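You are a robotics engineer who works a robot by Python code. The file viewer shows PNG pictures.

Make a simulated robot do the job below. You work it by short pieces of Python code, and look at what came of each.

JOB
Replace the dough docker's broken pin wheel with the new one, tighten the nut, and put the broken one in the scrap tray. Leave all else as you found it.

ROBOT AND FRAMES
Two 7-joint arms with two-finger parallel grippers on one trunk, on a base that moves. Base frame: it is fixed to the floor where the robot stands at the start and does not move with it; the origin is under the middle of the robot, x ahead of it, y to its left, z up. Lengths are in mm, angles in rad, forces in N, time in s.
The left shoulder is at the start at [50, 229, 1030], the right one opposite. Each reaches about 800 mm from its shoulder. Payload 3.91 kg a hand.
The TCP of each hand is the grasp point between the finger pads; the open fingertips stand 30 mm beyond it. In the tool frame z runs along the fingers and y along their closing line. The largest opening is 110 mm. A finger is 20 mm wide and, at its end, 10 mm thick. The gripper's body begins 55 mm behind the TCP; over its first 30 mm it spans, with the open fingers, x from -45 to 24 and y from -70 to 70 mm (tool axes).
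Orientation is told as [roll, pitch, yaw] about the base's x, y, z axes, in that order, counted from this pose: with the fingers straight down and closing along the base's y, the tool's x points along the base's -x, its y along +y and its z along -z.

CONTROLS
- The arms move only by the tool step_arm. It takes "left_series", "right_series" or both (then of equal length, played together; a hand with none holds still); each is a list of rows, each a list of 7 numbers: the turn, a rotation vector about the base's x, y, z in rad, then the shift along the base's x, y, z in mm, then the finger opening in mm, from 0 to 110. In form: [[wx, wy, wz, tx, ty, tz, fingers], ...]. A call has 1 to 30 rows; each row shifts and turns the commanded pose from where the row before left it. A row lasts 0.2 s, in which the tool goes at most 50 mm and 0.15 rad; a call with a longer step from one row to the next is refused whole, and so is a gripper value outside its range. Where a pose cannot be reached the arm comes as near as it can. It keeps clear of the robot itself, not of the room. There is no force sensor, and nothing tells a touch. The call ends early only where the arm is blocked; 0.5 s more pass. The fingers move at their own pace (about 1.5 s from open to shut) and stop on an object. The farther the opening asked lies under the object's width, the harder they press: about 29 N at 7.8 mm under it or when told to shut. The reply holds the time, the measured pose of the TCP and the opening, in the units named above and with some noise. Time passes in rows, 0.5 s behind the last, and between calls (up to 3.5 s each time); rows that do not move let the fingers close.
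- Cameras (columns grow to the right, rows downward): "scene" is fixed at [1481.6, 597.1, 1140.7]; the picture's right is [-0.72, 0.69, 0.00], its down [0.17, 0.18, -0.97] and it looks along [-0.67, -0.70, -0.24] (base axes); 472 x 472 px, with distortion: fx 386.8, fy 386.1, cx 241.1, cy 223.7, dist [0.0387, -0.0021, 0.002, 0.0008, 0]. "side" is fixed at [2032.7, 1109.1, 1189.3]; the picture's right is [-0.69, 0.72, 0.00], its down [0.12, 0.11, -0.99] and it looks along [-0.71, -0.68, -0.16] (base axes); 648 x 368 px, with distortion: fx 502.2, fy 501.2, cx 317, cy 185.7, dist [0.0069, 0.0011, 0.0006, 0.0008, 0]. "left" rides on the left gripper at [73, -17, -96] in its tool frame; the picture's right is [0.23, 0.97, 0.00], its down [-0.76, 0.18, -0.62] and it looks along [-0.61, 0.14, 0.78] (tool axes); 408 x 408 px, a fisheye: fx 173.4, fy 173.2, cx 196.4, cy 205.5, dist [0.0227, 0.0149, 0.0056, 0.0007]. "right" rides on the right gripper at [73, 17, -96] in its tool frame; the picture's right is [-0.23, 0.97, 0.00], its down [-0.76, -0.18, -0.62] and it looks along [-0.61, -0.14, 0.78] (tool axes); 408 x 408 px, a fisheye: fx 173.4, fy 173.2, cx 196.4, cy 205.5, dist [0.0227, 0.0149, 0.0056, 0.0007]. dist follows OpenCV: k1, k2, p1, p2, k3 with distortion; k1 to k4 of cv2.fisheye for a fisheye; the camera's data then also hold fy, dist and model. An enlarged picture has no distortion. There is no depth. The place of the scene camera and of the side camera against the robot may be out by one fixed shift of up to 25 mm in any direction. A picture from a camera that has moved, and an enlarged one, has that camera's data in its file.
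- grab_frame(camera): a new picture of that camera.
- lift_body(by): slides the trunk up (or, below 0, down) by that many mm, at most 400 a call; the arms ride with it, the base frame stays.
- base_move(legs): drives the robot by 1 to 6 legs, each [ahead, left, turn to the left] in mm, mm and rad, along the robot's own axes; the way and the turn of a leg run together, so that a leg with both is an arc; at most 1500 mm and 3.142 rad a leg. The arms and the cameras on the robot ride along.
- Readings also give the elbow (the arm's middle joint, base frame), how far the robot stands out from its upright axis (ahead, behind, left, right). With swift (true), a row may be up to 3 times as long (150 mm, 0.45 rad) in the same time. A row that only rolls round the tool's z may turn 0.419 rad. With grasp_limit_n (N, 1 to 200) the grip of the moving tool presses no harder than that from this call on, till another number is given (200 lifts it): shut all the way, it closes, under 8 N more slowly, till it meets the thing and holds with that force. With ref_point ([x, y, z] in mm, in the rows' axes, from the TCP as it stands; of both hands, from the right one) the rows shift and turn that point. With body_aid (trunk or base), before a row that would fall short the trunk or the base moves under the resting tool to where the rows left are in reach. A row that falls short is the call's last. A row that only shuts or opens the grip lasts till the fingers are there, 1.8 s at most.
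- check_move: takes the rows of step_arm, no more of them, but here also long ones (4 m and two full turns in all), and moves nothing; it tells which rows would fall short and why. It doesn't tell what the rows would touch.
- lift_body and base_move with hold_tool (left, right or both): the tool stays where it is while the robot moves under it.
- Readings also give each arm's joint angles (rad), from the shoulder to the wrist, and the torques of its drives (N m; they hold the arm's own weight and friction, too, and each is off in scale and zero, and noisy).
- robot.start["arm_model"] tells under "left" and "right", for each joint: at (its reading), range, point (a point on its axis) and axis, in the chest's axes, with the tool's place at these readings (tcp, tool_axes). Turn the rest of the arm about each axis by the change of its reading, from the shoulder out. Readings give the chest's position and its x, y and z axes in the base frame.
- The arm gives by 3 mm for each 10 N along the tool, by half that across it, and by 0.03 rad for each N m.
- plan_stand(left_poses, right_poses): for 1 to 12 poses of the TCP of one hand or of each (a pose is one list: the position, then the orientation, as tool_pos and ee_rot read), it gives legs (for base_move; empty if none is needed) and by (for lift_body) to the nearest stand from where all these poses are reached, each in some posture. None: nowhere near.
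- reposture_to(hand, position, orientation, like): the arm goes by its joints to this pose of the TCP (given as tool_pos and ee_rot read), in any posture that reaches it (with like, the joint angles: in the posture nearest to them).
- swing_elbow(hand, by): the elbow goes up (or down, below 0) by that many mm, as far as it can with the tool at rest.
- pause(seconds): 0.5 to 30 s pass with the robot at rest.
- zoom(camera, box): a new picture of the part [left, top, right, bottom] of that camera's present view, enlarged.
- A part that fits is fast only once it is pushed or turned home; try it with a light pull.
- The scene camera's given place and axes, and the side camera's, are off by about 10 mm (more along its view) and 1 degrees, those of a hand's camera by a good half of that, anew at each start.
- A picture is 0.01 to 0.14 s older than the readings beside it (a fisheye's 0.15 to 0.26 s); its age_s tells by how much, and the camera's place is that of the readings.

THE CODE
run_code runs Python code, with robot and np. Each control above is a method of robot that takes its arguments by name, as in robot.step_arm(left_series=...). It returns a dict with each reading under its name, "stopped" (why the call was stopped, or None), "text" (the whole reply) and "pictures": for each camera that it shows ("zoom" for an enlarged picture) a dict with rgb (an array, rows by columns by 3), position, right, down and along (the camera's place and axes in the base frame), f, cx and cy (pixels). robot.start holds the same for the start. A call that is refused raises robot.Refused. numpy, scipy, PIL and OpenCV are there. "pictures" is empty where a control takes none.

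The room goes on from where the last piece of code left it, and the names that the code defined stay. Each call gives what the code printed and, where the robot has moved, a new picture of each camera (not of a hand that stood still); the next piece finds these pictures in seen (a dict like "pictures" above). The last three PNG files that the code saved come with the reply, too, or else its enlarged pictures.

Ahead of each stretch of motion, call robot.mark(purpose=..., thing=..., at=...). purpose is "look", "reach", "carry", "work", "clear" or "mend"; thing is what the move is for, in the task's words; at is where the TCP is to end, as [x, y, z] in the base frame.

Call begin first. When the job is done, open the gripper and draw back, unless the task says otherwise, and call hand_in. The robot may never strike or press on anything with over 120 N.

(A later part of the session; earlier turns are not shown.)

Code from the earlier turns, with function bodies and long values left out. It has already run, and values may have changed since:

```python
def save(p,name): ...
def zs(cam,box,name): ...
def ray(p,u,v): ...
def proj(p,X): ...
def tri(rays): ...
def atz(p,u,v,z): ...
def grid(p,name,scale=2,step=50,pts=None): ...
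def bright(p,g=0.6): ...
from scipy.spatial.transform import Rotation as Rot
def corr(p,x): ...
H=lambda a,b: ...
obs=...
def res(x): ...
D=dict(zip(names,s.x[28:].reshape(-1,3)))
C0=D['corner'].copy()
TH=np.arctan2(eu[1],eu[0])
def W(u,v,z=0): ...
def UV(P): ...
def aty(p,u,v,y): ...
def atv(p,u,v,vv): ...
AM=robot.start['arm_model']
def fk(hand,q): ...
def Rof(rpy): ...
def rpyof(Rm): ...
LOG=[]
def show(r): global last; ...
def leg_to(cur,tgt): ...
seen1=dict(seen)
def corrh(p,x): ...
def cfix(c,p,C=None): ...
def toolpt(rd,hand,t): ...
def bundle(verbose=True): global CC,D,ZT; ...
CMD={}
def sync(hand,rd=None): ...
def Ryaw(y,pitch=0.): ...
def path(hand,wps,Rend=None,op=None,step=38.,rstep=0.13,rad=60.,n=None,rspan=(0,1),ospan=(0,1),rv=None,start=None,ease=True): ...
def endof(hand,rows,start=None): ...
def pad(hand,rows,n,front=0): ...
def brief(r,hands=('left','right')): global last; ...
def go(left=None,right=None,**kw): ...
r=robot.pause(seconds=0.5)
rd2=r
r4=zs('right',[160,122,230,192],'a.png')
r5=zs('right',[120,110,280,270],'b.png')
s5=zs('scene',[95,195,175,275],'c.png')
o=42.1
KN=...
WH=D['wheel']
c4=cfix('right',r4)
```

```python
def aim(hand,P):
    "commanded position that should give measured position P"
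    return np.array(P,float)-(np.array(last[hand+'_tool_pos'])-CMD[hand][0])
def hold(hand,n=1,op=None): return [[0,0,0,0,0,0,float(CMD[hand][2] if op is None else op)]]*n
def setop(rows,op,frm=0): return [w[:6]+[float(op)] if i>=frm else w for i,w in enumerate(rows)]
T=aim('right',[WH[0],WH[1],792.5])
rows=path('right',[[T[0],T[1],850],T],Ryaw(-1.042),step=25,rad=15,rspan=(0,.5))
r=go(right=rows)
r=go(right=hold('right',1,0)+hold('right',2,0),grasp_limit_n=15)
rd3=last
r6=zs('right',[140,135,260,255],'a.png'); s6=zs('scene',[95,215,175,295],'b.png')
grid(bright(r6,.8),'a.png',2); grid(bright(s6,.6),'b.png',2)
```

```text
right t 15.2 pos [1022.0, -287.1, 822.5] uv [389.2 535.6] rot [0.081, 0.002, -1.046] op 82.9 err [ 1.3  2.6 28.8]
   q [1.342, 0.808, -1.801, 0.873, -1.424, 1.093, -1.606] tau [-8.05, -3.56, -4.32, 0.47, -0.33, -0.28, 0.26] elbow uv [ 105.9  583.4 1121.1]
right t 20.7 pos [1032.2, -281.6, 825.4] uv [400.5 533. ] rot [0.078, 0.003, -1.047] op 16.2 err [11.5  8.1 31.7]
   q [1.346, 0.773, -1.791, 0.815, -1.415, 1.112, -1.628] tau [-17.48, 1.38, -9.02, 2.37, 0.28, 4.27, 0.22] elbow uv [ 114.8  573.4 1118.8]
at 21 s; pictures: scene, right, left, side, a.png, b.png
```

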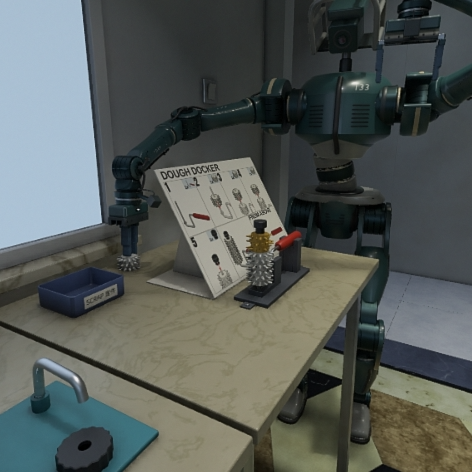

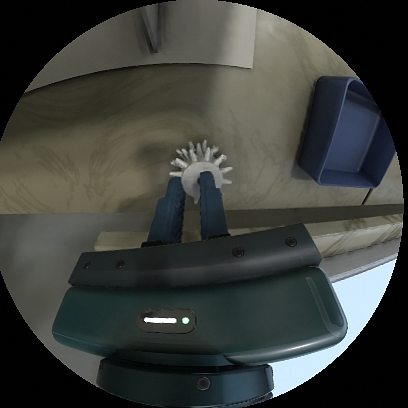

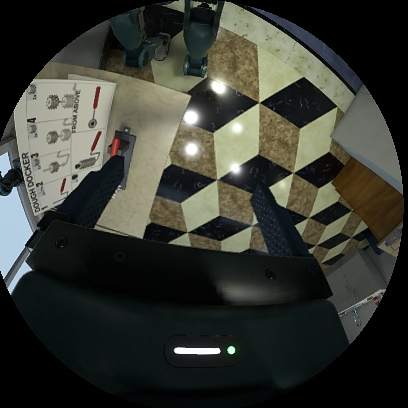

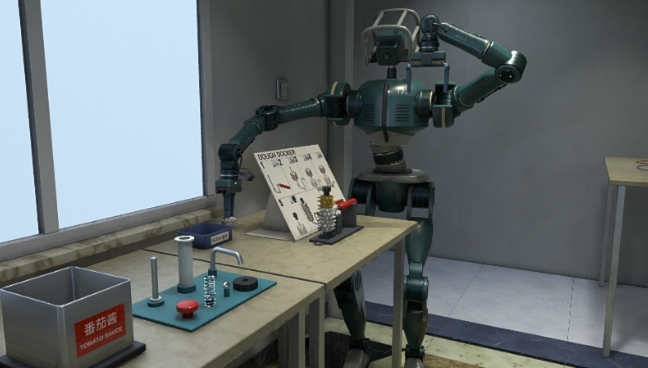

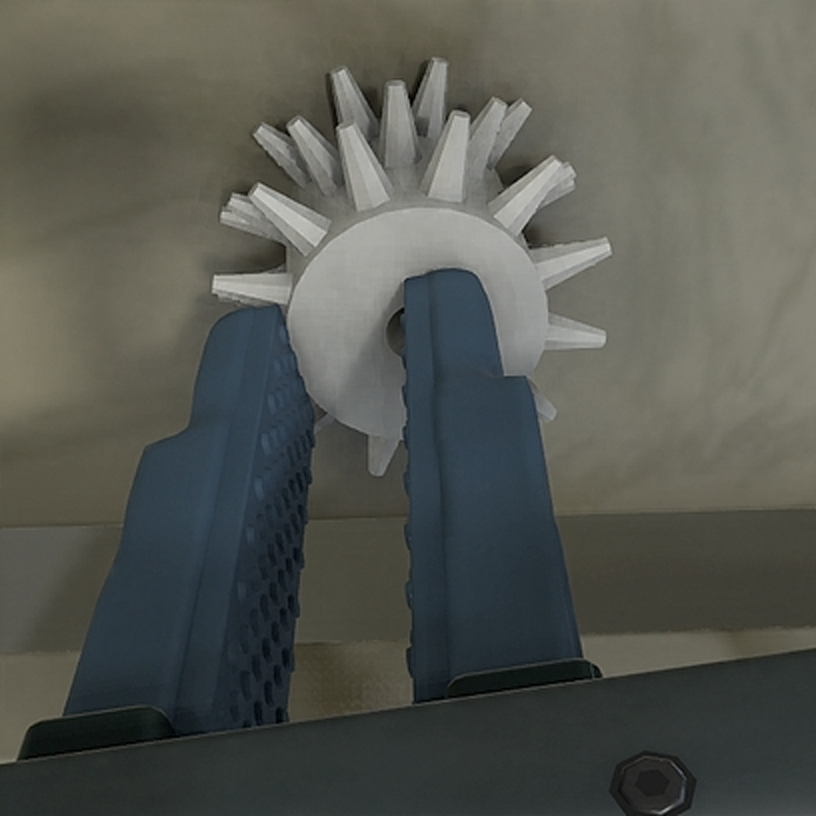

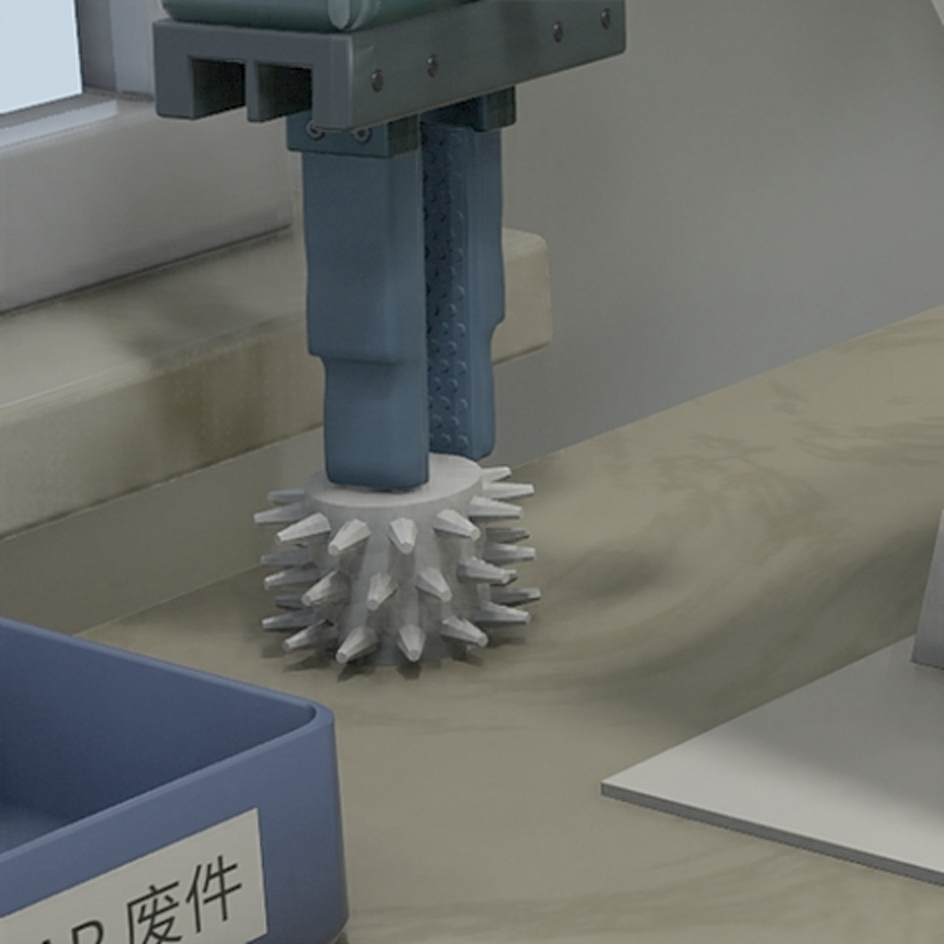

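```python
def chest(rd): return np.array(rd['chest position']),np.array(rd['chest axes']).T
def jac(hand,rd,P=None):
    q=np.array(rd[hand+'_joint angles']); m=AM[hand]; T=np.eye(4); c,Rc=chest(rd); J=[]; pts=[]
    for i in range(7):
        a=np.array(m['axis'][i]);p=np.array(m['point'][i]); aw=Rc@T[:3,:3]@a; pw=c+Rc@(T[:3,:3]@p+T[:3,3]); pts.append(pw); J.append((aw,pw))
        Ri=Rot.from_rotvec(a/np.linalg.norm(a)*(q[i]-m['at'][i])).as_matrix(); Ti=np.eye(4);Ti[:3,:3]=Ri;Ti[:3,3]=p-Ri@p; T=T@Ti
    P=np.array(rd[hand+'_tool_pos']) if P is None else P
    return np.array([np.r_[np.cross(a,(P-p)/1000),a] for a,p in J]).T,np.array(pts)
t0=np.array(LOG[-3]['right_joint torques'])
for rd in LOG[-3:]:
    print(rd['text'])
    J,pts=jac('right',rd); dt=np.array(rd['right_joint torques'])-t0
    w=np.linalg.lstsq(J.T,-dt,rcond=None)[0]
    print('wrench at TCP',UV(w[:3]+C0),np.round(UV(w[3:]+C0),2).tolist(),'res',J.T@w+dt); print([UV(p).round().tolist() for p in pts])
a=zs('scene',[90,90,260,290],'a.png'); b=zs('side',[180,90,340,250],'b.png'); grid(bright(a,.6),'a.png',2); grid(bright(b,.6),'b.png',2)
grid(bright(seen['right'],.6),'c.png',2)
```

```text
time: 13.6
left_tool_pos: [532.6, 160.4, 1246.4]
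left_ee_rot: [0.0, 0.001, 0.44]
left_opening: 109.9
left_joint angles: [2.091, 0.784, -1.244, 1.976, 2.243, -2.007, 1.412]
left_joint torques: [7.99, -1.23, 4.44, -3.26, -0.07, 0.05, -0.04]
left_elbow: [367.3, 374.4, 1298.8]
right_tool_pos: [1016.4, -292.8, 878.8]
right_ee_rot: [0.001, -0.001, -1.099]
right_opening: 84.2
right_joint angles: [1.492, 0.873, -1.836, 1.0, -1.436, 1.269, -1.487]
right_joint torques: [15.15, 0.93, 6.44, -1.15, -0.03, -0.05, 0.05]
right_elbow: [761.1, -427.2, 1153.9]
trunk travel left (down, up): [-400.0, 103.0]
robot x, y, heading: [328.0, -126.3, 0.442]
stands out: [609.0, 295.0, 501.0, 519.0]
chest position: [328.5, -127.3, 1176.8]
chest axes: [[0.9047, 0.426, 0.0], [-0.426, 0.9047, 0.0], [0.0, 0.0, 1.0]]
wrench at TCP [0. 0. 0.] [0.0, 0.0, 0.0] res [0. 0. 0. 0. 0. 0. 0.]
[[-160.0, 351.0, 1177.0], [-149.0, 414.0, 1177.0], [-78.0, 474.0, 1172.0], [99.0, 600.0, 1155.0], [194.0, 593.0, 1129.0], [381.0, 538.0, 1068.0], [381.0, 539.0, 1013.0]]
time: 15.2
left_tool_pos: [524.8, 161.2, 1245.7]
left_ee_rot: [-0.004, -0.006, 0.44]
left_opening: 109.9
left_joint angles: [2.087, 0.785, -1.244, 1.981, 2.239, -2.004, 1.412]
left_joint torques: [7.73, -1.45, 4.27, -3.14, -0.01, 0.03, -0.04]
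left_elbow: [367.3, 374.4, 1298.8]
right_tool_pos: [1022.0, -287.1, 822.5]
right_ee_rot: [0.081, 0.002, -1.046]
right_opening: 82.9
right_joint angles: [1.342, 0.808, -1.801, 0.873, -1.424, 1.093, -1.606]
right_joint torques: [-8.05, -3.56, -4.32, 0.47, -0.33, -0.28, 0.26]
right_elbow: [761.6, -408.5, 1121.1]
right joints allow a turn about the tool's z of: [4.712, -1.222]
trunk travel left (down, up): [-400.0, 103.0]
robot x, y, heading: [327.8, -126.4, 0.442]
stands out: [616.0, 295.0, 505.0, 501.0]
chest position: [322.2, -126.7, 1178.0]
chest axes: [[0.905, 0.4255, 0.0065], [-0.4254, 0.905, -0.0038], [-0.0075, 0.0006, 1.0]]
wrench at TCP [-11.5   1.9  50.9] [0.85, 1.17, 0.27] res [ 0.2 -0.  -0.4 -0.   0.3 -0.1 -0. ]
[[-166.0, 349.0, 1179.0], [-155.0, 412.0, 1179.0], [-81.0, 468.0, 1165.0], [99.0, 582.0, 1125.0], [191.0, 582.0, 1091.0], [375.0, 540.0, 1012.0], [379.0, 539.0, 957.0]]
time: 20.7
left_tool_pos: [528.3, 161.3, 1246.7]
left_ee_rot: [-0.005, -0.004, 0.438]
left_opening: 109.9
left_joint angles: [2.091, 0.784, -1.244, 1.977, 2.243, -2.005, 1.412]
left_joint torques: [8.18, -1.73, 4.32, -3.25, -0.02, 0.06, -0.03]
left_elbow: [367.3, 374.4, 1298.8]
right_tool_pos: [1032.2, -281.6, 825.4]
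right_ee_rot: [0.078, 0.003, -1.047]
right_opening: 16.2
right_joint angles: [1.346, 0.773, -1.791, 0.815, -1.415, 1.112, -1.628]
right_joint torques: [-17.48, 1.38, -9.02, 2.37, 0.28, 4.27, 0.22]
right_elbow: [767.5, -396.5, 1118.8]
right joints allow a turn about the tool's z of: [4.712, -1.222]
trunk travel left (down, up): [-400.0, 103.0]
robot x, y, heading: [328.0, -126.2, 0.442]
stands out: [624.0, 295.0, 504.0, 494.0]
chest position: [324.6, -125.6, 1177.5]
chest axes: [[0.9047, 0.4261, 0.0036], [-0.426, 0.9047, -0.0035], [-0.0048, 0.0016, 1.0]]
wrench at TCP [17.3 -1.3 50.1] [0.63, 0.36, 0.21] res [ 0.2 -0.  -0.5 -0.   0.4 -0.2 -0. ]
[[-163.0, 348.0, 1178.0], [-152.0, 412.0, 1178.0], [-77.0, 465.0, 1164.0], [108.0, 572.0, 1123.0], [200.0, 574.0, 1090.0], [386.0, 536.0, 1014.0], [390.0, 535.0, 960.0]]
at 23 s; pictures: a.png, b.png, c.png
```

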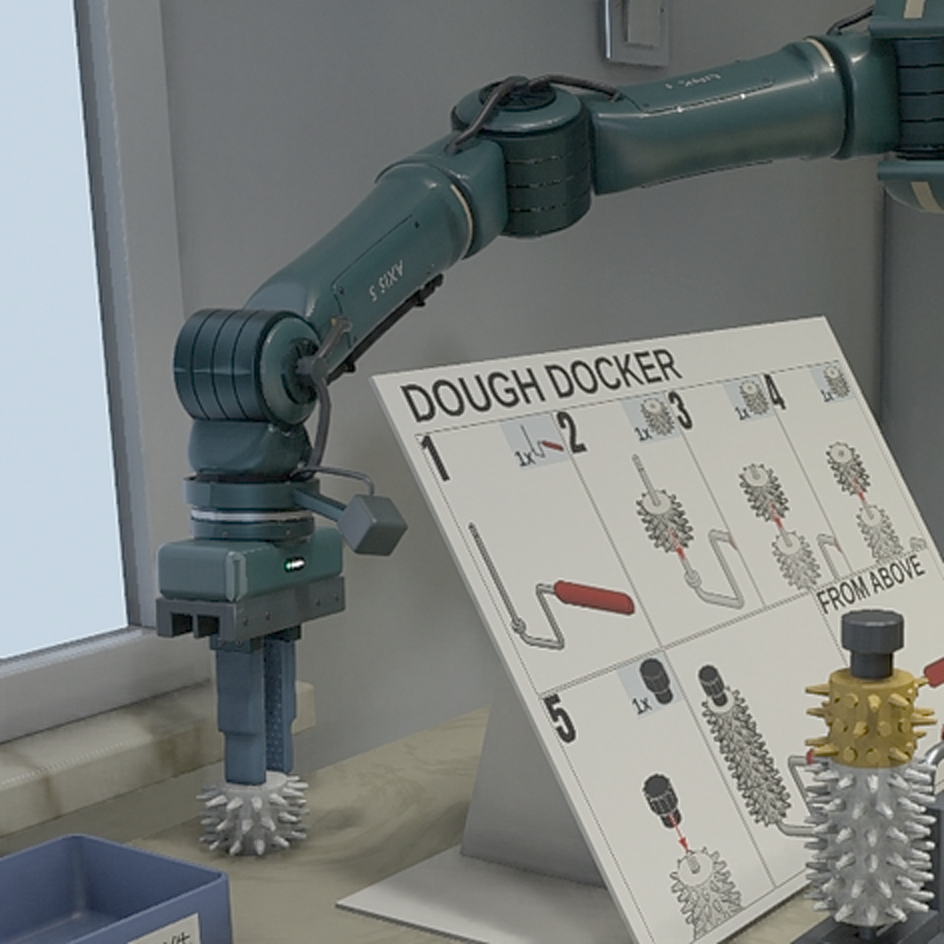

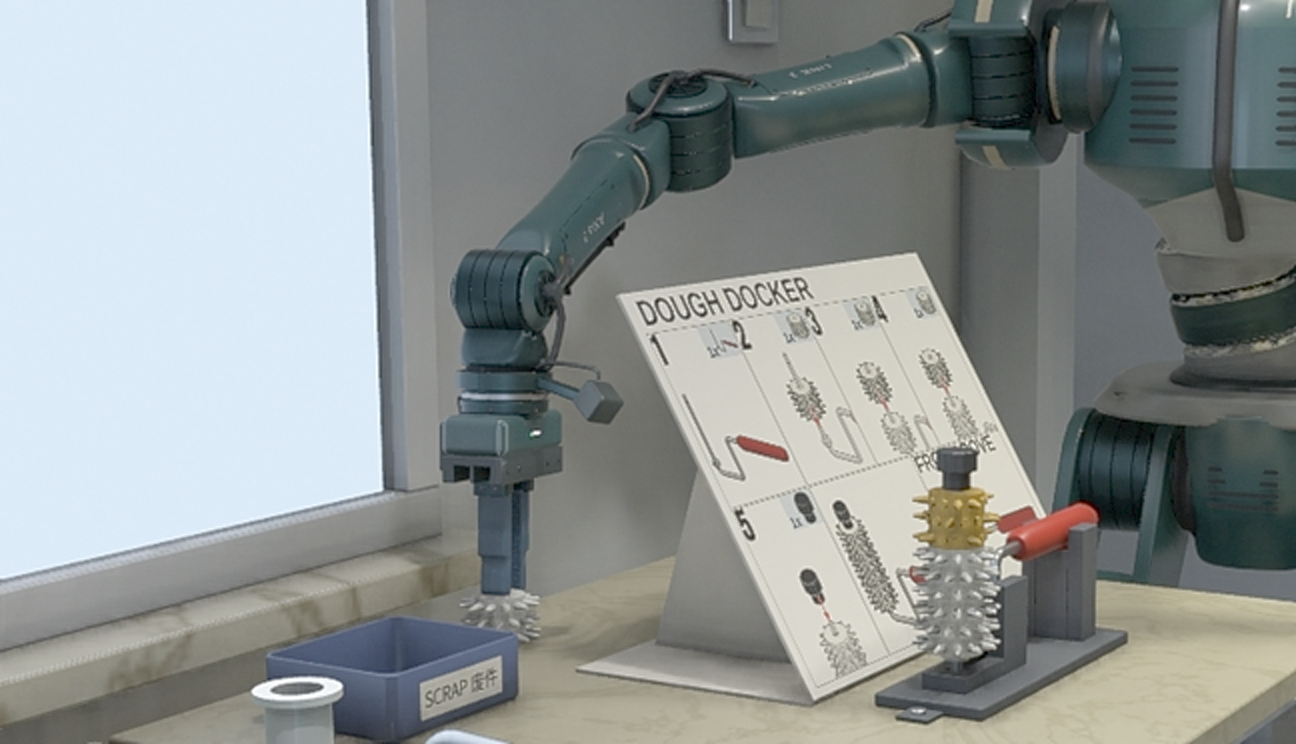

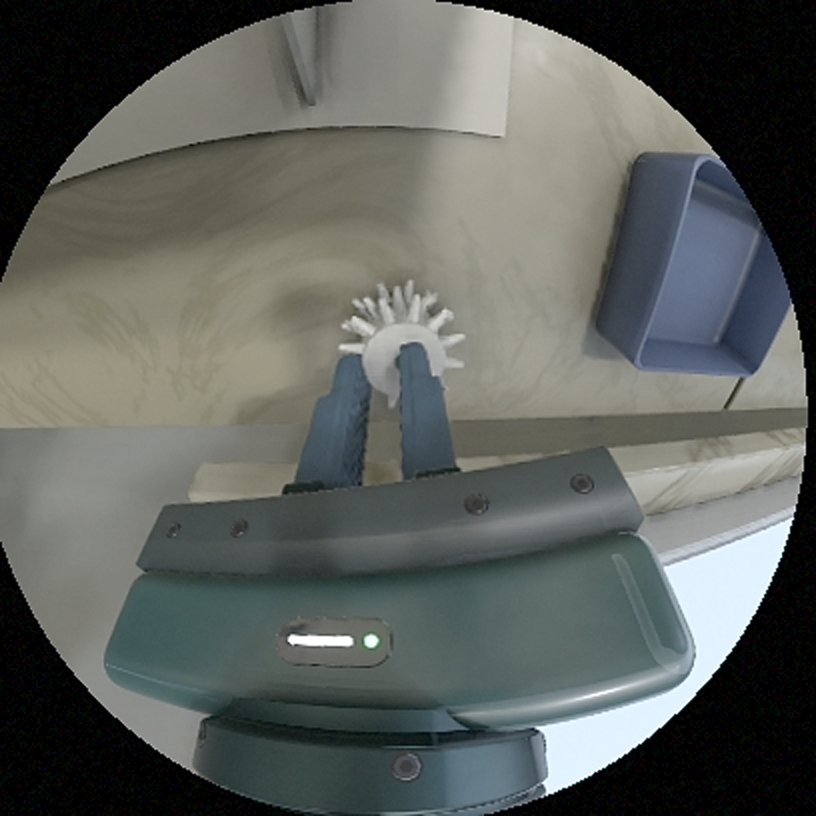

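```python
c6=cfix('right',r6)
def fitcirc(P):
    P=np.array(P)[:,:2]; A=np.c_[2*P,np.ones(len(P))]; s=np.linalg.lstsq(A,(P**2).sum(1),rcond=None)[0]; c=s[:2]; r_=np.sqrt(s[2]+c@c); return c,r_,np.abs(np.linalg.norm(P-c,axis=1)-r_).max()
c,rr,e=fitcirc([atz(c6,*H(*uv),796.2) for uv in [(288,315),(320,245),(420,207),(500,232),(548,315),(380,436),(318,395)]]); print(c,rr,e,UV([*c,796]))
print(UV(atz(cfix('scene',s6),*H(395,481),796.2)))
WH2=np.r_[c,796.2]
robot.mark(purpose='mend',thing='new pin wheel',at=[float(c[0]),float(c[1]),845.])
m=np.array(last['right_tool_pos']); c0=CMD['right'][0]; off=np.array([1.7,1.6,1.2])
d1=np.r_[(m-c0)[:2]*.8,24]; d2=np.r_[(m-c0)[:2]*.2,20]; d3=np.r_[c,845]+off-c0-d1-d2
rows=[[0,0,0,*map(float,d1),16.],[0,0,0,*map(float,d2),16.],[0,0,0,*map(float,d3*.5),92.],[0,0,0,*map(float,d3*.5),92.],[0,0,0,0,0,0,92.],[0,0,0,0,0,0,92.]]
print(np.array(rows)); r=go(right=rows)
r7=zs('right',[140,115,260,235],'a.png'); s7=zs('scene',[95,215,175,295],'b.png')
grid(bright(r7,.8),'a.png',2,pts=[proj(cfix('right',r7),WH2)]); grid(bright(s7,.6),'b.png',2,pts=[proj(cfix('scene',s7),WH2)])
```

```text
[1040.1 -273.2] 17.948831295177353 0.6464698167625187 [410.4 527.  796. ]
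[413.2 526.4 796.2]
[[ 0.   0.   0.   9.2  6.5 24.  16. ]
 [ 0.   0.   0.   2.3  1.6 20.  16. ]
 [ 0.   0.   0.   4.8  5.   4.2 92. ]
 [ 0.   0.   0.   4.8  5.   4.2 92. ]
 [ 0.   0.   0.   0.   0.   0.  92. ]
 [ 0.   0.   0.   0.   0.   0.  92. ]]
right t 25.3 pos [1041.4, -272.2, 846.3] uv [411.8 526.4] rot [-0.001, -0.001, -1.041] op 92.5 err [-0.4 -0.6  0.1]
   q [1.388, 0.688, -1.787, 0.688, -1.401, 1.251, -1.672] tau [15.88, 0.77, 5.33, -1.42, 0.05, -0.08, 0.02] elbow uv [ 126.   552.4 1127.6]
at 25 s; pictures: scene, right, left, side, a.png, b.png
```

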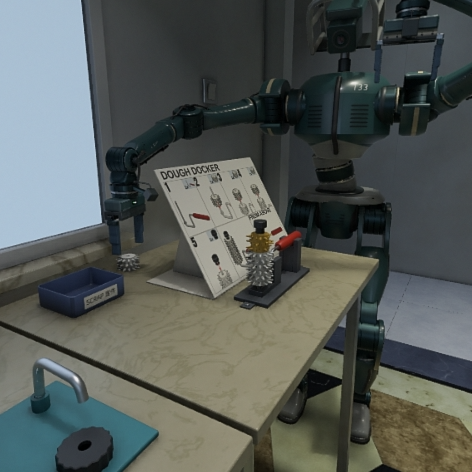

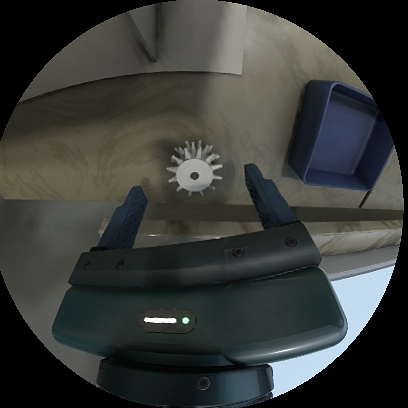

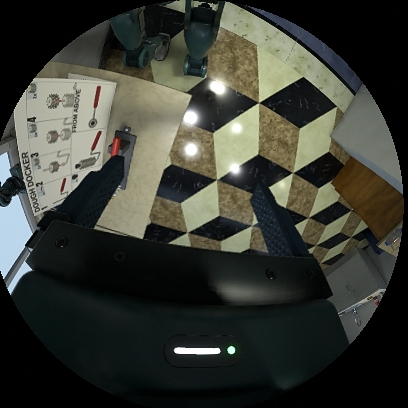

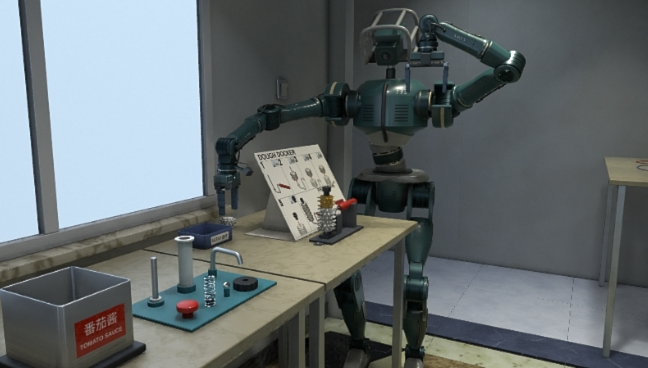

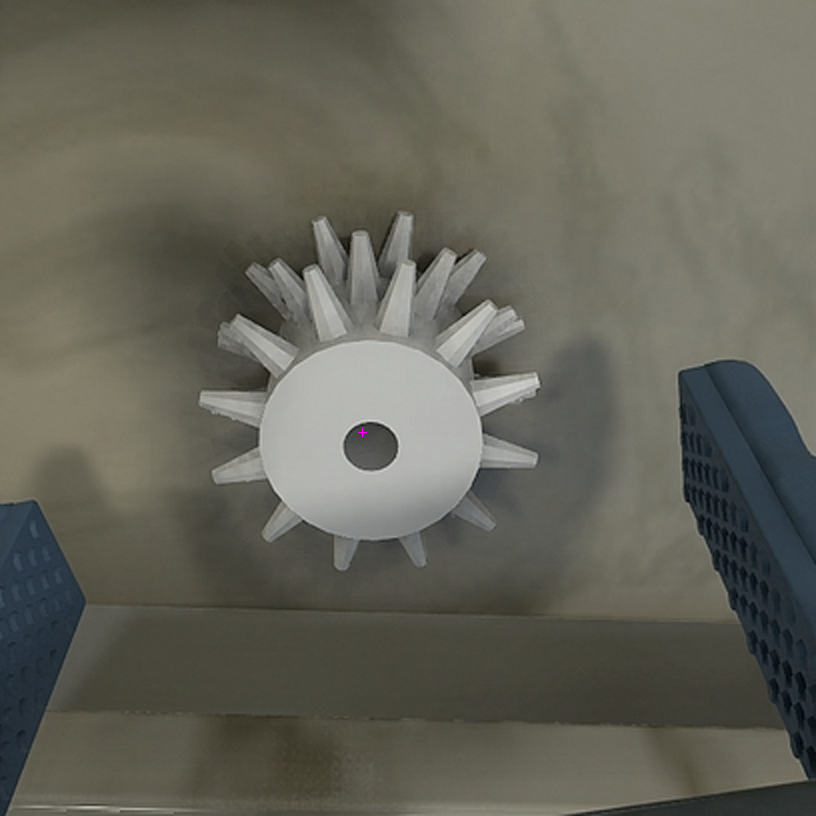

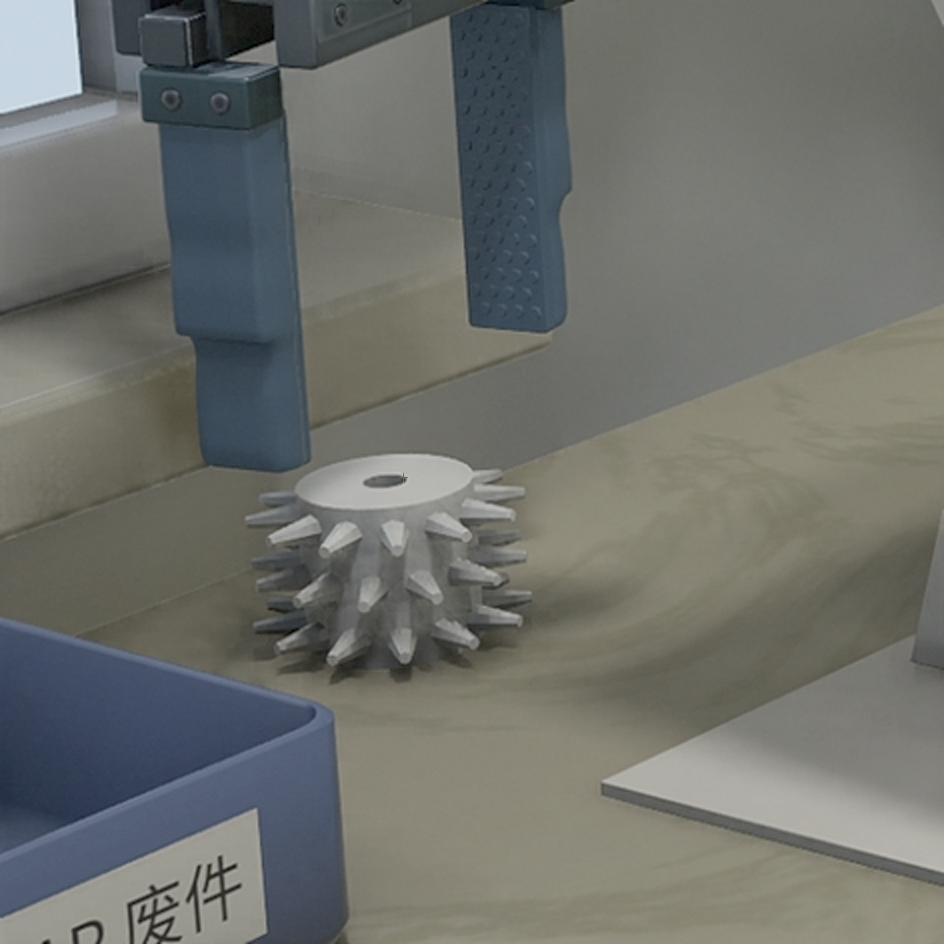

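```python
c7=cfix('right',r7); cs7=cfix('scene',s7)
WH3,e=tri([ray(c7,*H(371,446)),ray(cs7,*H(384,481))]); print(WH3,e,UV(WH3),atz(c7,*H(371,446),796.2))
for uv in [(200,397),(539,381),(406,261),(341,569),(537,461),(213,477),(311,266)]:
    q=atz(c7,*H(*uv),790.2)-WH3; print(round(np.hypot(*q[:2]),1),round(np.degrees(np.arctan2(q[1],q[0]))%30,1))
T=aim('right',[WH3[0],WH3[1],792.5])
rows=path('right',[[T[0],T[1],832],T],step=15,rad=8)
print(len(rows),robot.check_move(right_series=rows)['text'])
```

```text
[1042.8 -276.   795.1] [0.3074618225238831, 0.3074618225237526] [412.2 530.4 795.1] [1042.4 -275.2  796.2]
29.3 4.6
28.9 7.2
29.7 7.5
28.8 5.6
28.8 7.3
29.2 4.8
29.8 5.7
6 every row is in reach
at 25 s; pictures: scene, side
```

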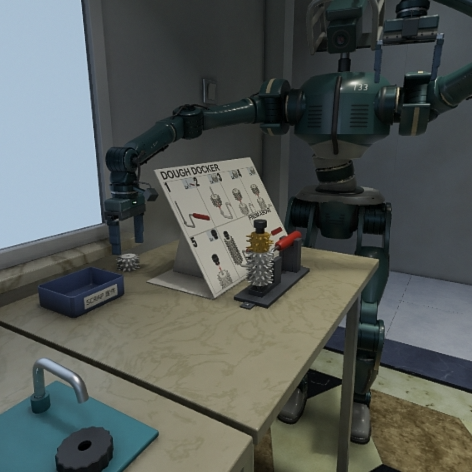

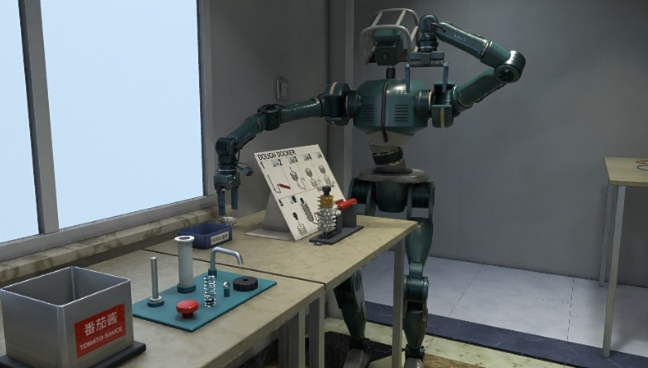

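```python
robot.mark(purpose='reach',thing='new pin wheel',at=[float(WH3[0]),float(WH3[1]),792.5])
r=go(right=rows)
r8=zs('right',[130,130,270,270],'a.png'); s8=zs('scene',[95,215,175,295],'b.png')
grid(bright(r8,.8),'a.png',2,pts=[proj(cfix('right',r8),WH3)]); grid(bright(s8,.6),'b.png',2,pts=[proj(cfix('scene',s8),WH3)])
```

```text
right t 27.6 pos [1041.8, -277.6, 792.1] uv [410.8 531.7] rot [0.001, -0.002, -1.04] op 92.5 err [-1.4 -2.2 -0.3]
   q [1.262, 0.567, -1.752, 0.438, -1.363, 1.187, -1.805] tau [16.88, 2.48, 3.71, -1.37, -0.07, -0.02, 0.08] elbow uv [ 134.2  520.3 1089.7]
at 28 s; pictures: scene, right, side, a.png, b.png
```

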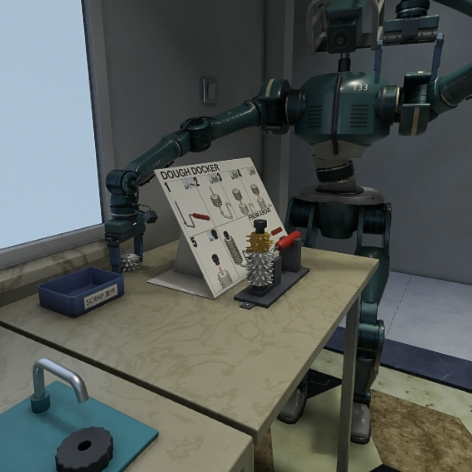

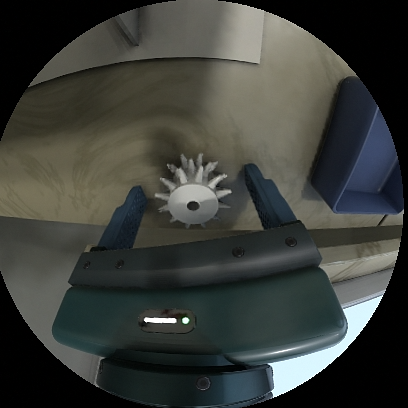

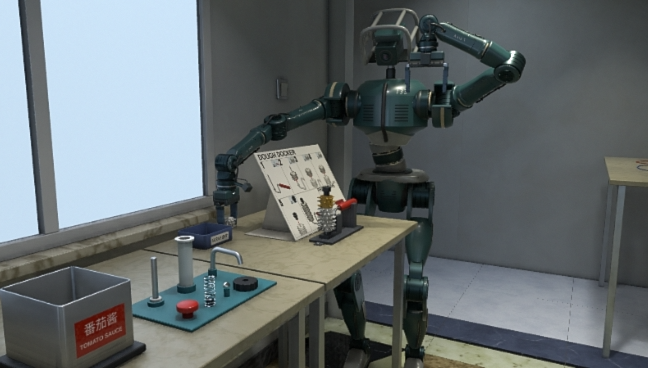

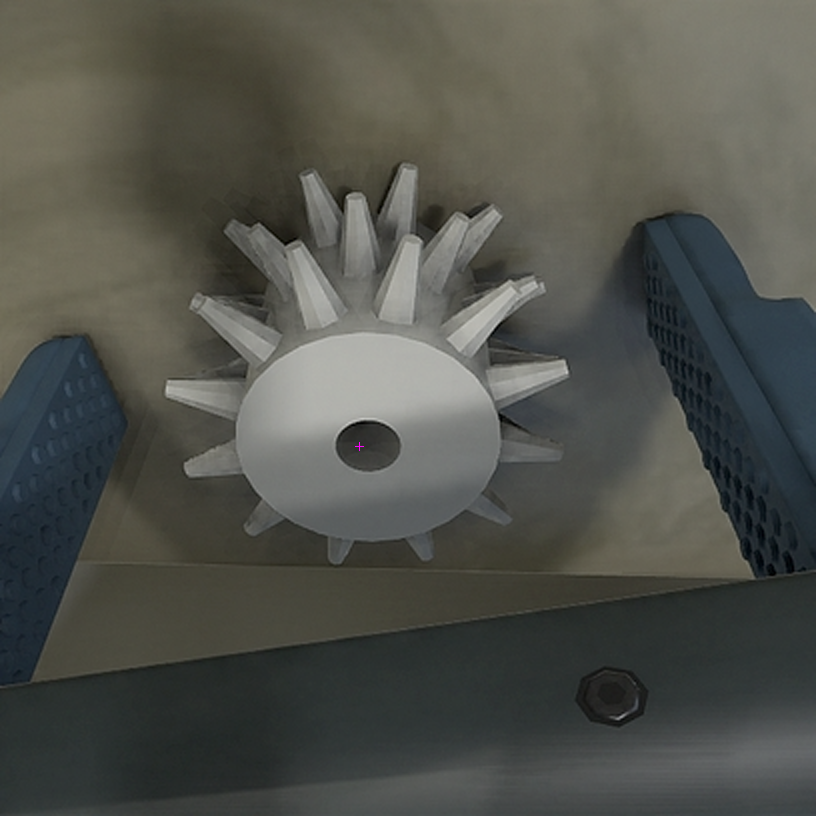

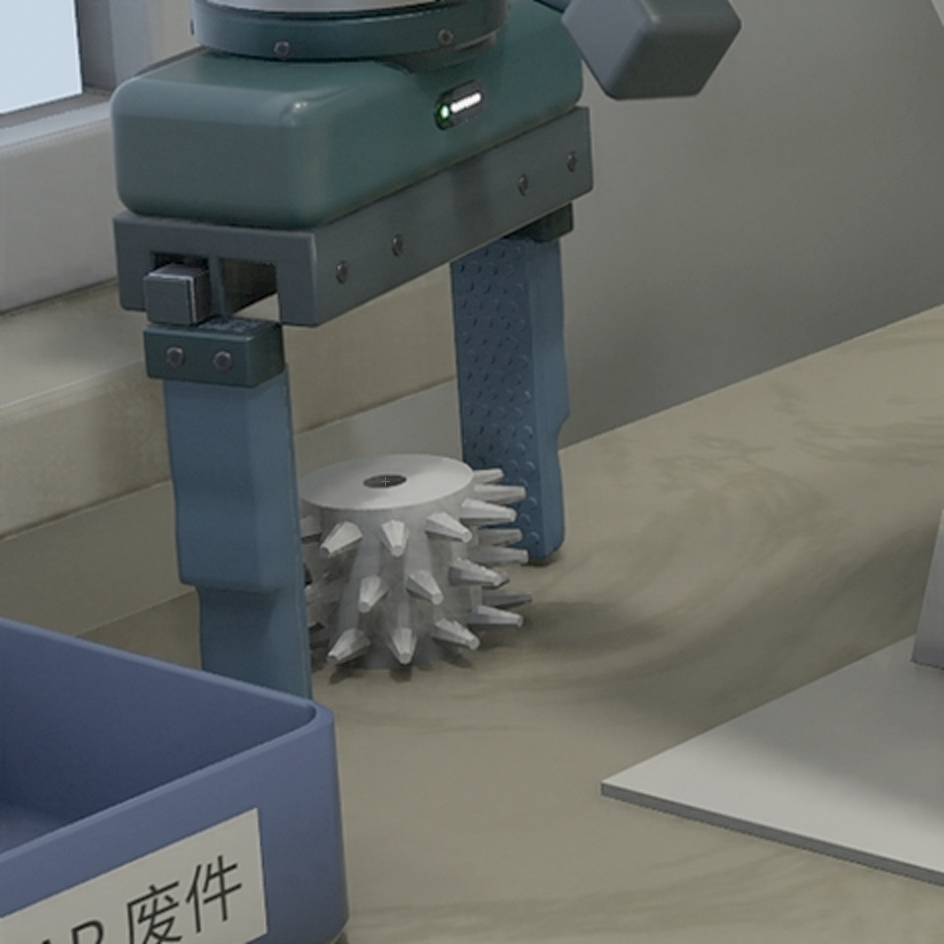

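```python
r=go(right=hold('right',1,0),grasp_limit_n=15)
r9=zs('right',[130,130,270,270],'a.png'); s9=zs('scene',[95,215,175,295],'b.png')
grid(bright(r9,.8),'a.png',2); grid(bright(s9,.6),'b.png',2)
```

```text
right t 29.8 pos [1042.1, -277.8, 791.6] uv [411. 532.] rot [-0.001, -0.002, -1.043] op 54.3 err [-1.1 -2.4 -0.8]
   q [1.26, 0.562, -1.751, 0.428, -1.361, 1.189, -1.81] tau [16.59, 1.65, 3.77, -1.48, -0.03, -0.07, 0.06] elbow uv [ 133.5  516.6 1090.4]
at 30 s; pictures: scene, right, side, a.png, b.png
```

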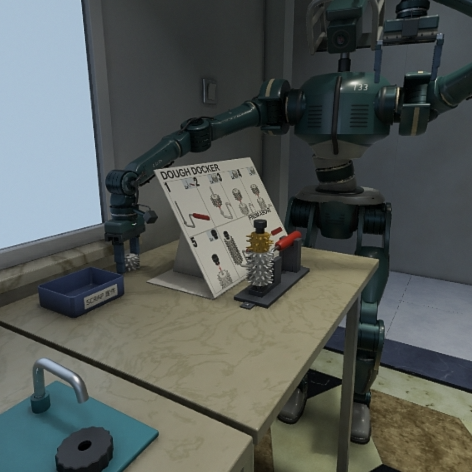

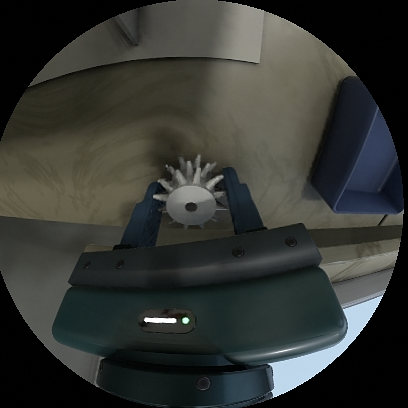

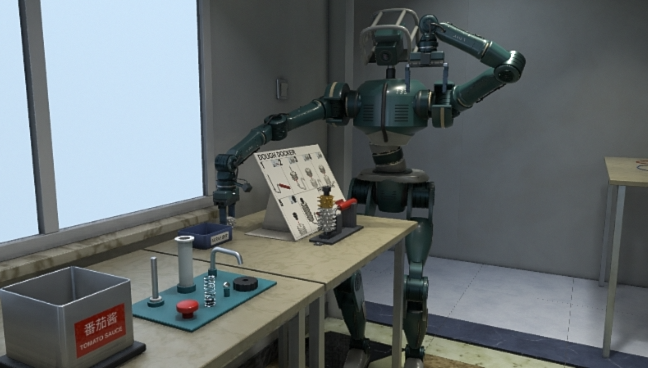

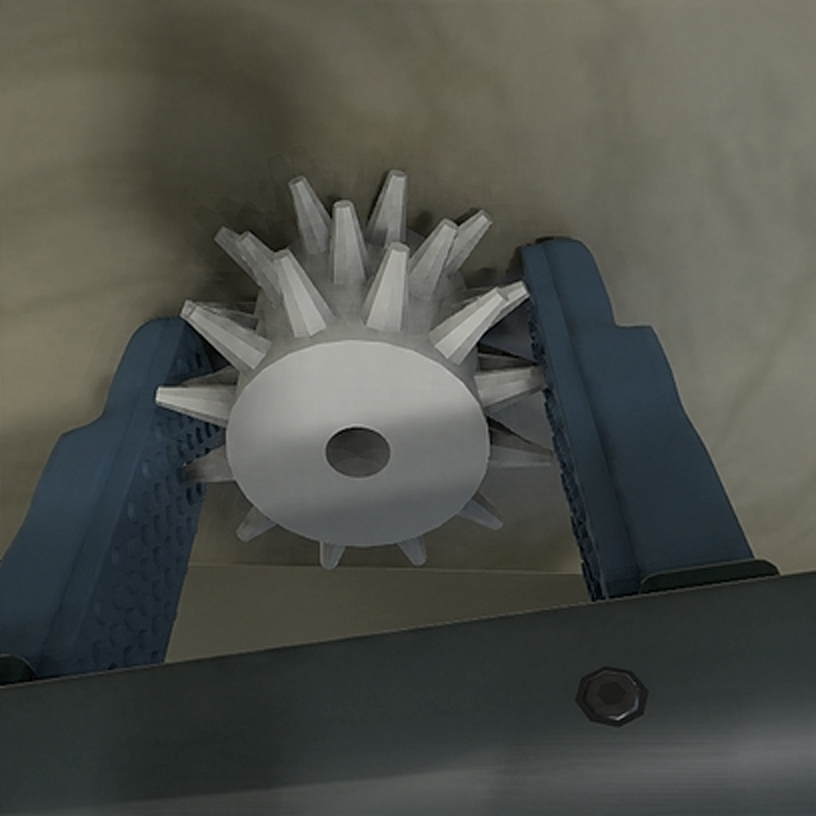

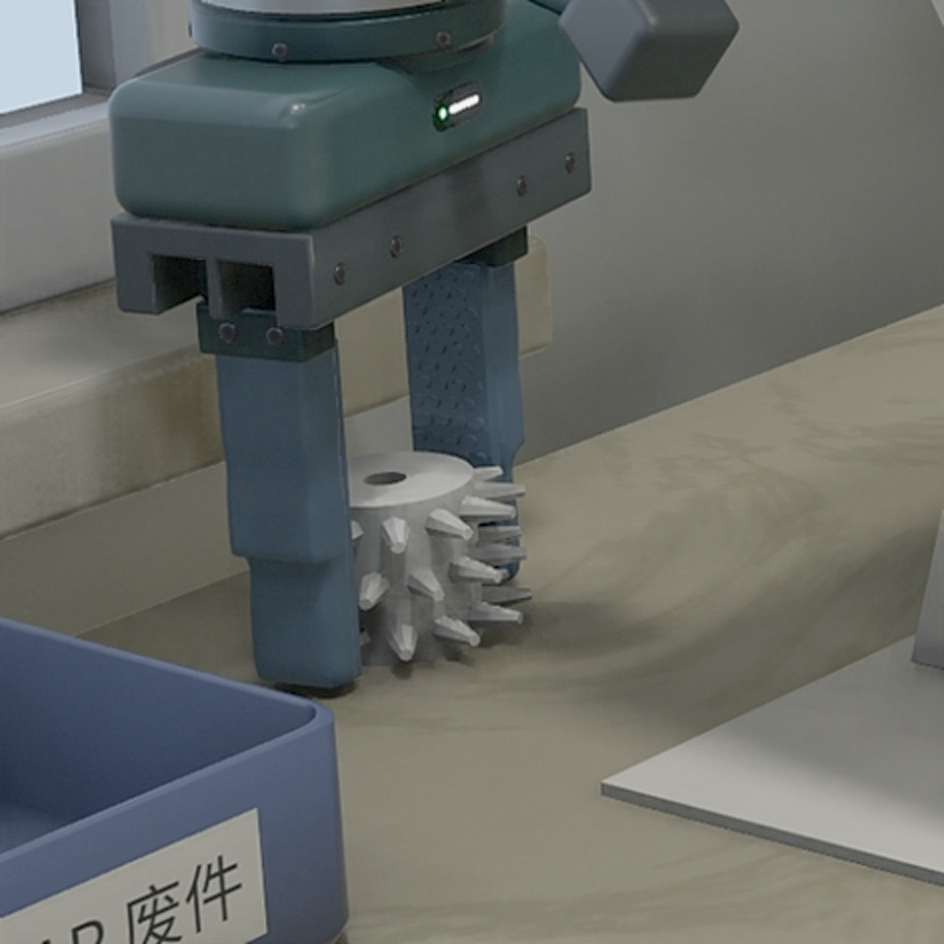

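```python
def RB(rd,x,y,z):
    a=rd['robot x, y, heading']; c,s_=np.cos(a[2]),np.sin(a[2]); return np.array([a[0]+c*x-s_*y,a[1]+s_*x+c*y,z])
P=RB(last,385,-175,1130); print(UV(P))
robot.mark(purpose='carry',thing='new pin wheel',at=[float(a) for a in P])
p0=CMD['right'][0]
rows=path('right',[p0+[0,0,60],W(365,525,1125),P],Ryaw(0.44),step=42,rad=[40,100],rspan=(.15,1))
print(len(rows),[UV(endof('right',rows[:i])[0]).round().tolist() for i in range(1,len(rows)+1)])
t=robot.check_move(right_series=rows)['text']; print(t)
if 'every row' in t: r=go(right=rows)
for vv in (250,300,350,380):
    r=robot.plan_stand(left_poses=[list(map(float,W(585,vv,800)))+[0,0,TH-1.57]]); print(vv,r['text'].replace('\n',' '))
print(UV(atz(cfix('left',seen1['left']),333,178,0)),UV(atz(cfix('left',seen1['left']),335,125,0)))
```

```text
[ 172.3  302.2 1130. ]
16 [[413.0, 530.0, 809.0], [412.0, 530.0, 842.0], [407.0, 529.0, 884.0], [400.0, 529.0, 925.0], [393.0, 528.0, 966.0], [386.0, 527.0, 1007.0], [378.0, 525.0, 1047.0], [363.0, 516.0, 1085.0], [341.0, 495.0, 1113.0], [314.0, 466.0, 1125.0], [287.0, 434.0, 1127.0], [259.0, 403.0, 1128.0], [232.0, 371.0, 1128.0], [205.0, 340.0, 1129.0], [183.0, 315.0, 1130.0], [172.0, 302.0, 1130.0]]
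every row is in reach
right t 33.5 pos [749.8, -120.1, 1128.2] uv [171.2 302.2] rot [0.0, 0.0, 0.442] op 54.3 err [-1.1 -0.3 -1.8]
   q [1.969, 0.82, -1.574, 1.986, -1.203, 1.721, -1.95] tau [11.44, -1.38, 7.38, -2.19, -0.12, -0.14, 0.06] elbow uv [  94.9  589.8 1264.4]
250 legs: [[600.0, 300.0, 0.0], [0.0, 0.0, -1.571]] by: -100.0
300 legs: [[600.0, 300.0, 0.0], [0.0, 0.0, -1.571]] by: -200.0
350 legs: [[0.0, -75.0, 0.0], [0.0, 0.0, -1.571]] by: -200.0
380 legs: [[675.0, -1050.0, 0.0]] by: -200.0
[   33. -1623.     0.] [ -381.1 -1202.4     0. ]
at 33 s; pictures: scene, right, side
```

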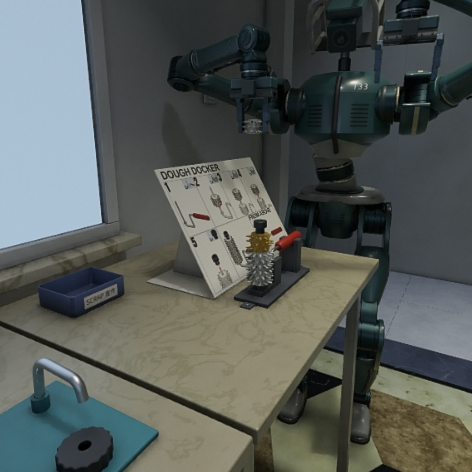

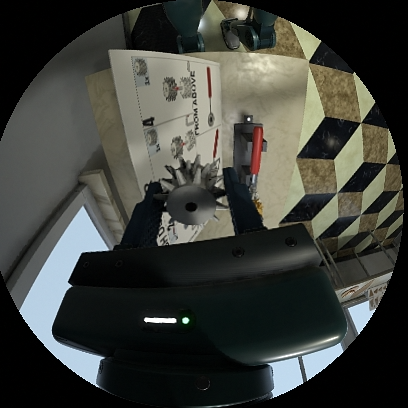

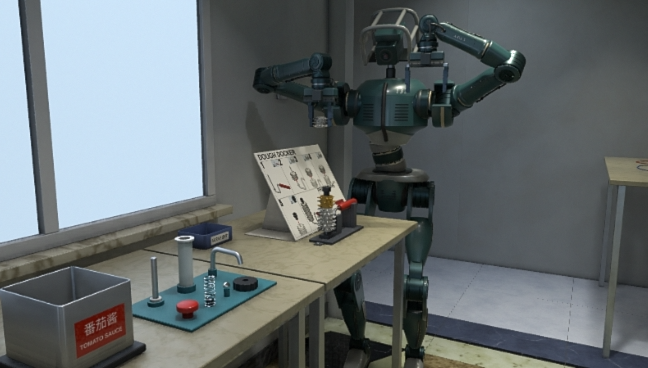

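```python
cur=last['robot x, y, heading']
A=[*W(-265,-265)[:2],TH-np.radians(42)]; B=[*W(390,-222)[:2],TH-np.pi/2]
legs=[leg_to(cur,A),leg_to(A,B)]; print(legs)
robot.mark(purpose='carry',thing='new pin wheel',at=[float(a) for a in W(215,163,1130)])
r=robot.base_move(legs=legs); show(r); sync('left'); sync('right'); print(UV(r['chest position']))
```

```text
[[-159.66169043780138, 450.6533151578329, -0.9059680444429612], [314.8209188174247, 598.2237850162788, -0.8377580409572781]]
time: 43.2
left_tool_pos: [1073.6, 214.1, 1246.3]
left_ee_rot: [-0.002, 0.0, -1.278]
left_opening: 109.9
left_joint angles: [2.087, 0.785, -1.246, 1.983, 2.239, -2.002, 1.412]
left_joint torques: [8.14, -1.55, 4.32, -3.07, -0.05, 0.09, -0.04]
left_elbow: [1307.9, 346.9, 1299.0]
right_tool_pos: [764.0, 38.2, 1129.5]
right_ee_rot: [0.001, 0.0, -1.277]
right_opening: 54.3
right_joint angles: [1.969, 0.82, -1.574, 1.986, -1.203, 1.721, -1.95]
right_joint torques: [11.84, -1.7, 7.06, -2.13, -0.07, -0.01, 0.1]
right_elbow: [470.4, 83.4, 1267.7]
trunk travel left (down, up): [-399.0, 104.0]
robot x, y, heading: [817.8, 458.7, -1.278]
stands out: [429.0, 295.0, 502.0, 500.0]
chest position: [819.5, 456.9, 1178.6]
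chest axes: [[0.2884, -0.9575, 0.0001], [0.9575, 0.2884, -0.0006], [0.0005, 0.0003, 1.0]]
[ 391.7 -235.5 1178.6]
at 43 s; pictures: scene, right, left, side
```

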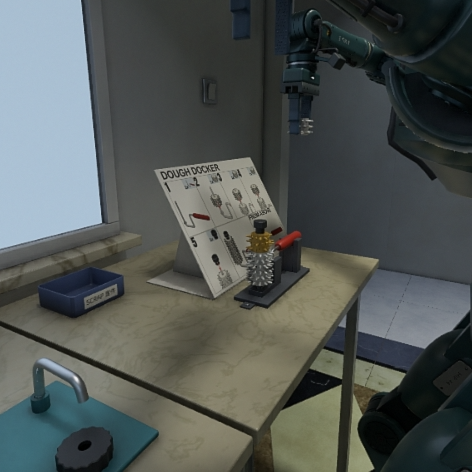

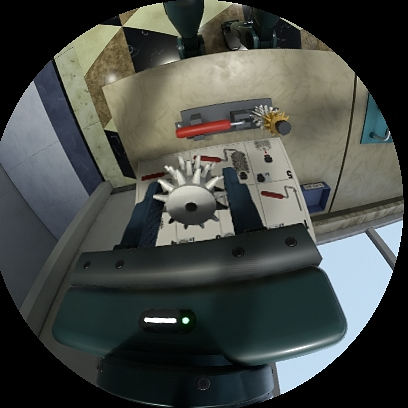

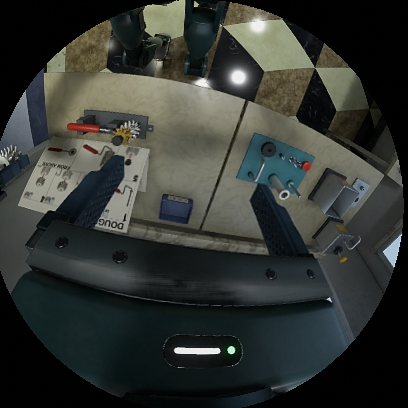

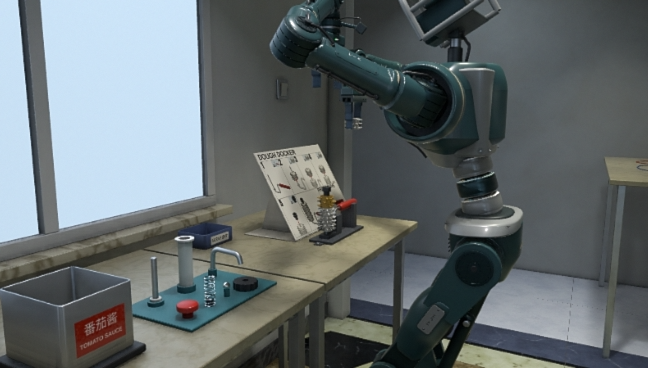

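```python
rd4=last
l10=zs('left',[90,97,160,167],'a.png'); r10=zs('right',[238,88,308,158],'b.png'); s10=zs('scene',[222,205,302,285],'c.png')
for p,c,n in((l10,'left','a.png'),(r10,'right','b.png'),(s10,'scene','c.png')): grid(bright(p,.6),n,2,pts=[proj(cfix(c,p),D[k]) for k in('nut','bolt','cardF')])
```

```text
at 43 s; pictures: a.png, b.png, c.png
```

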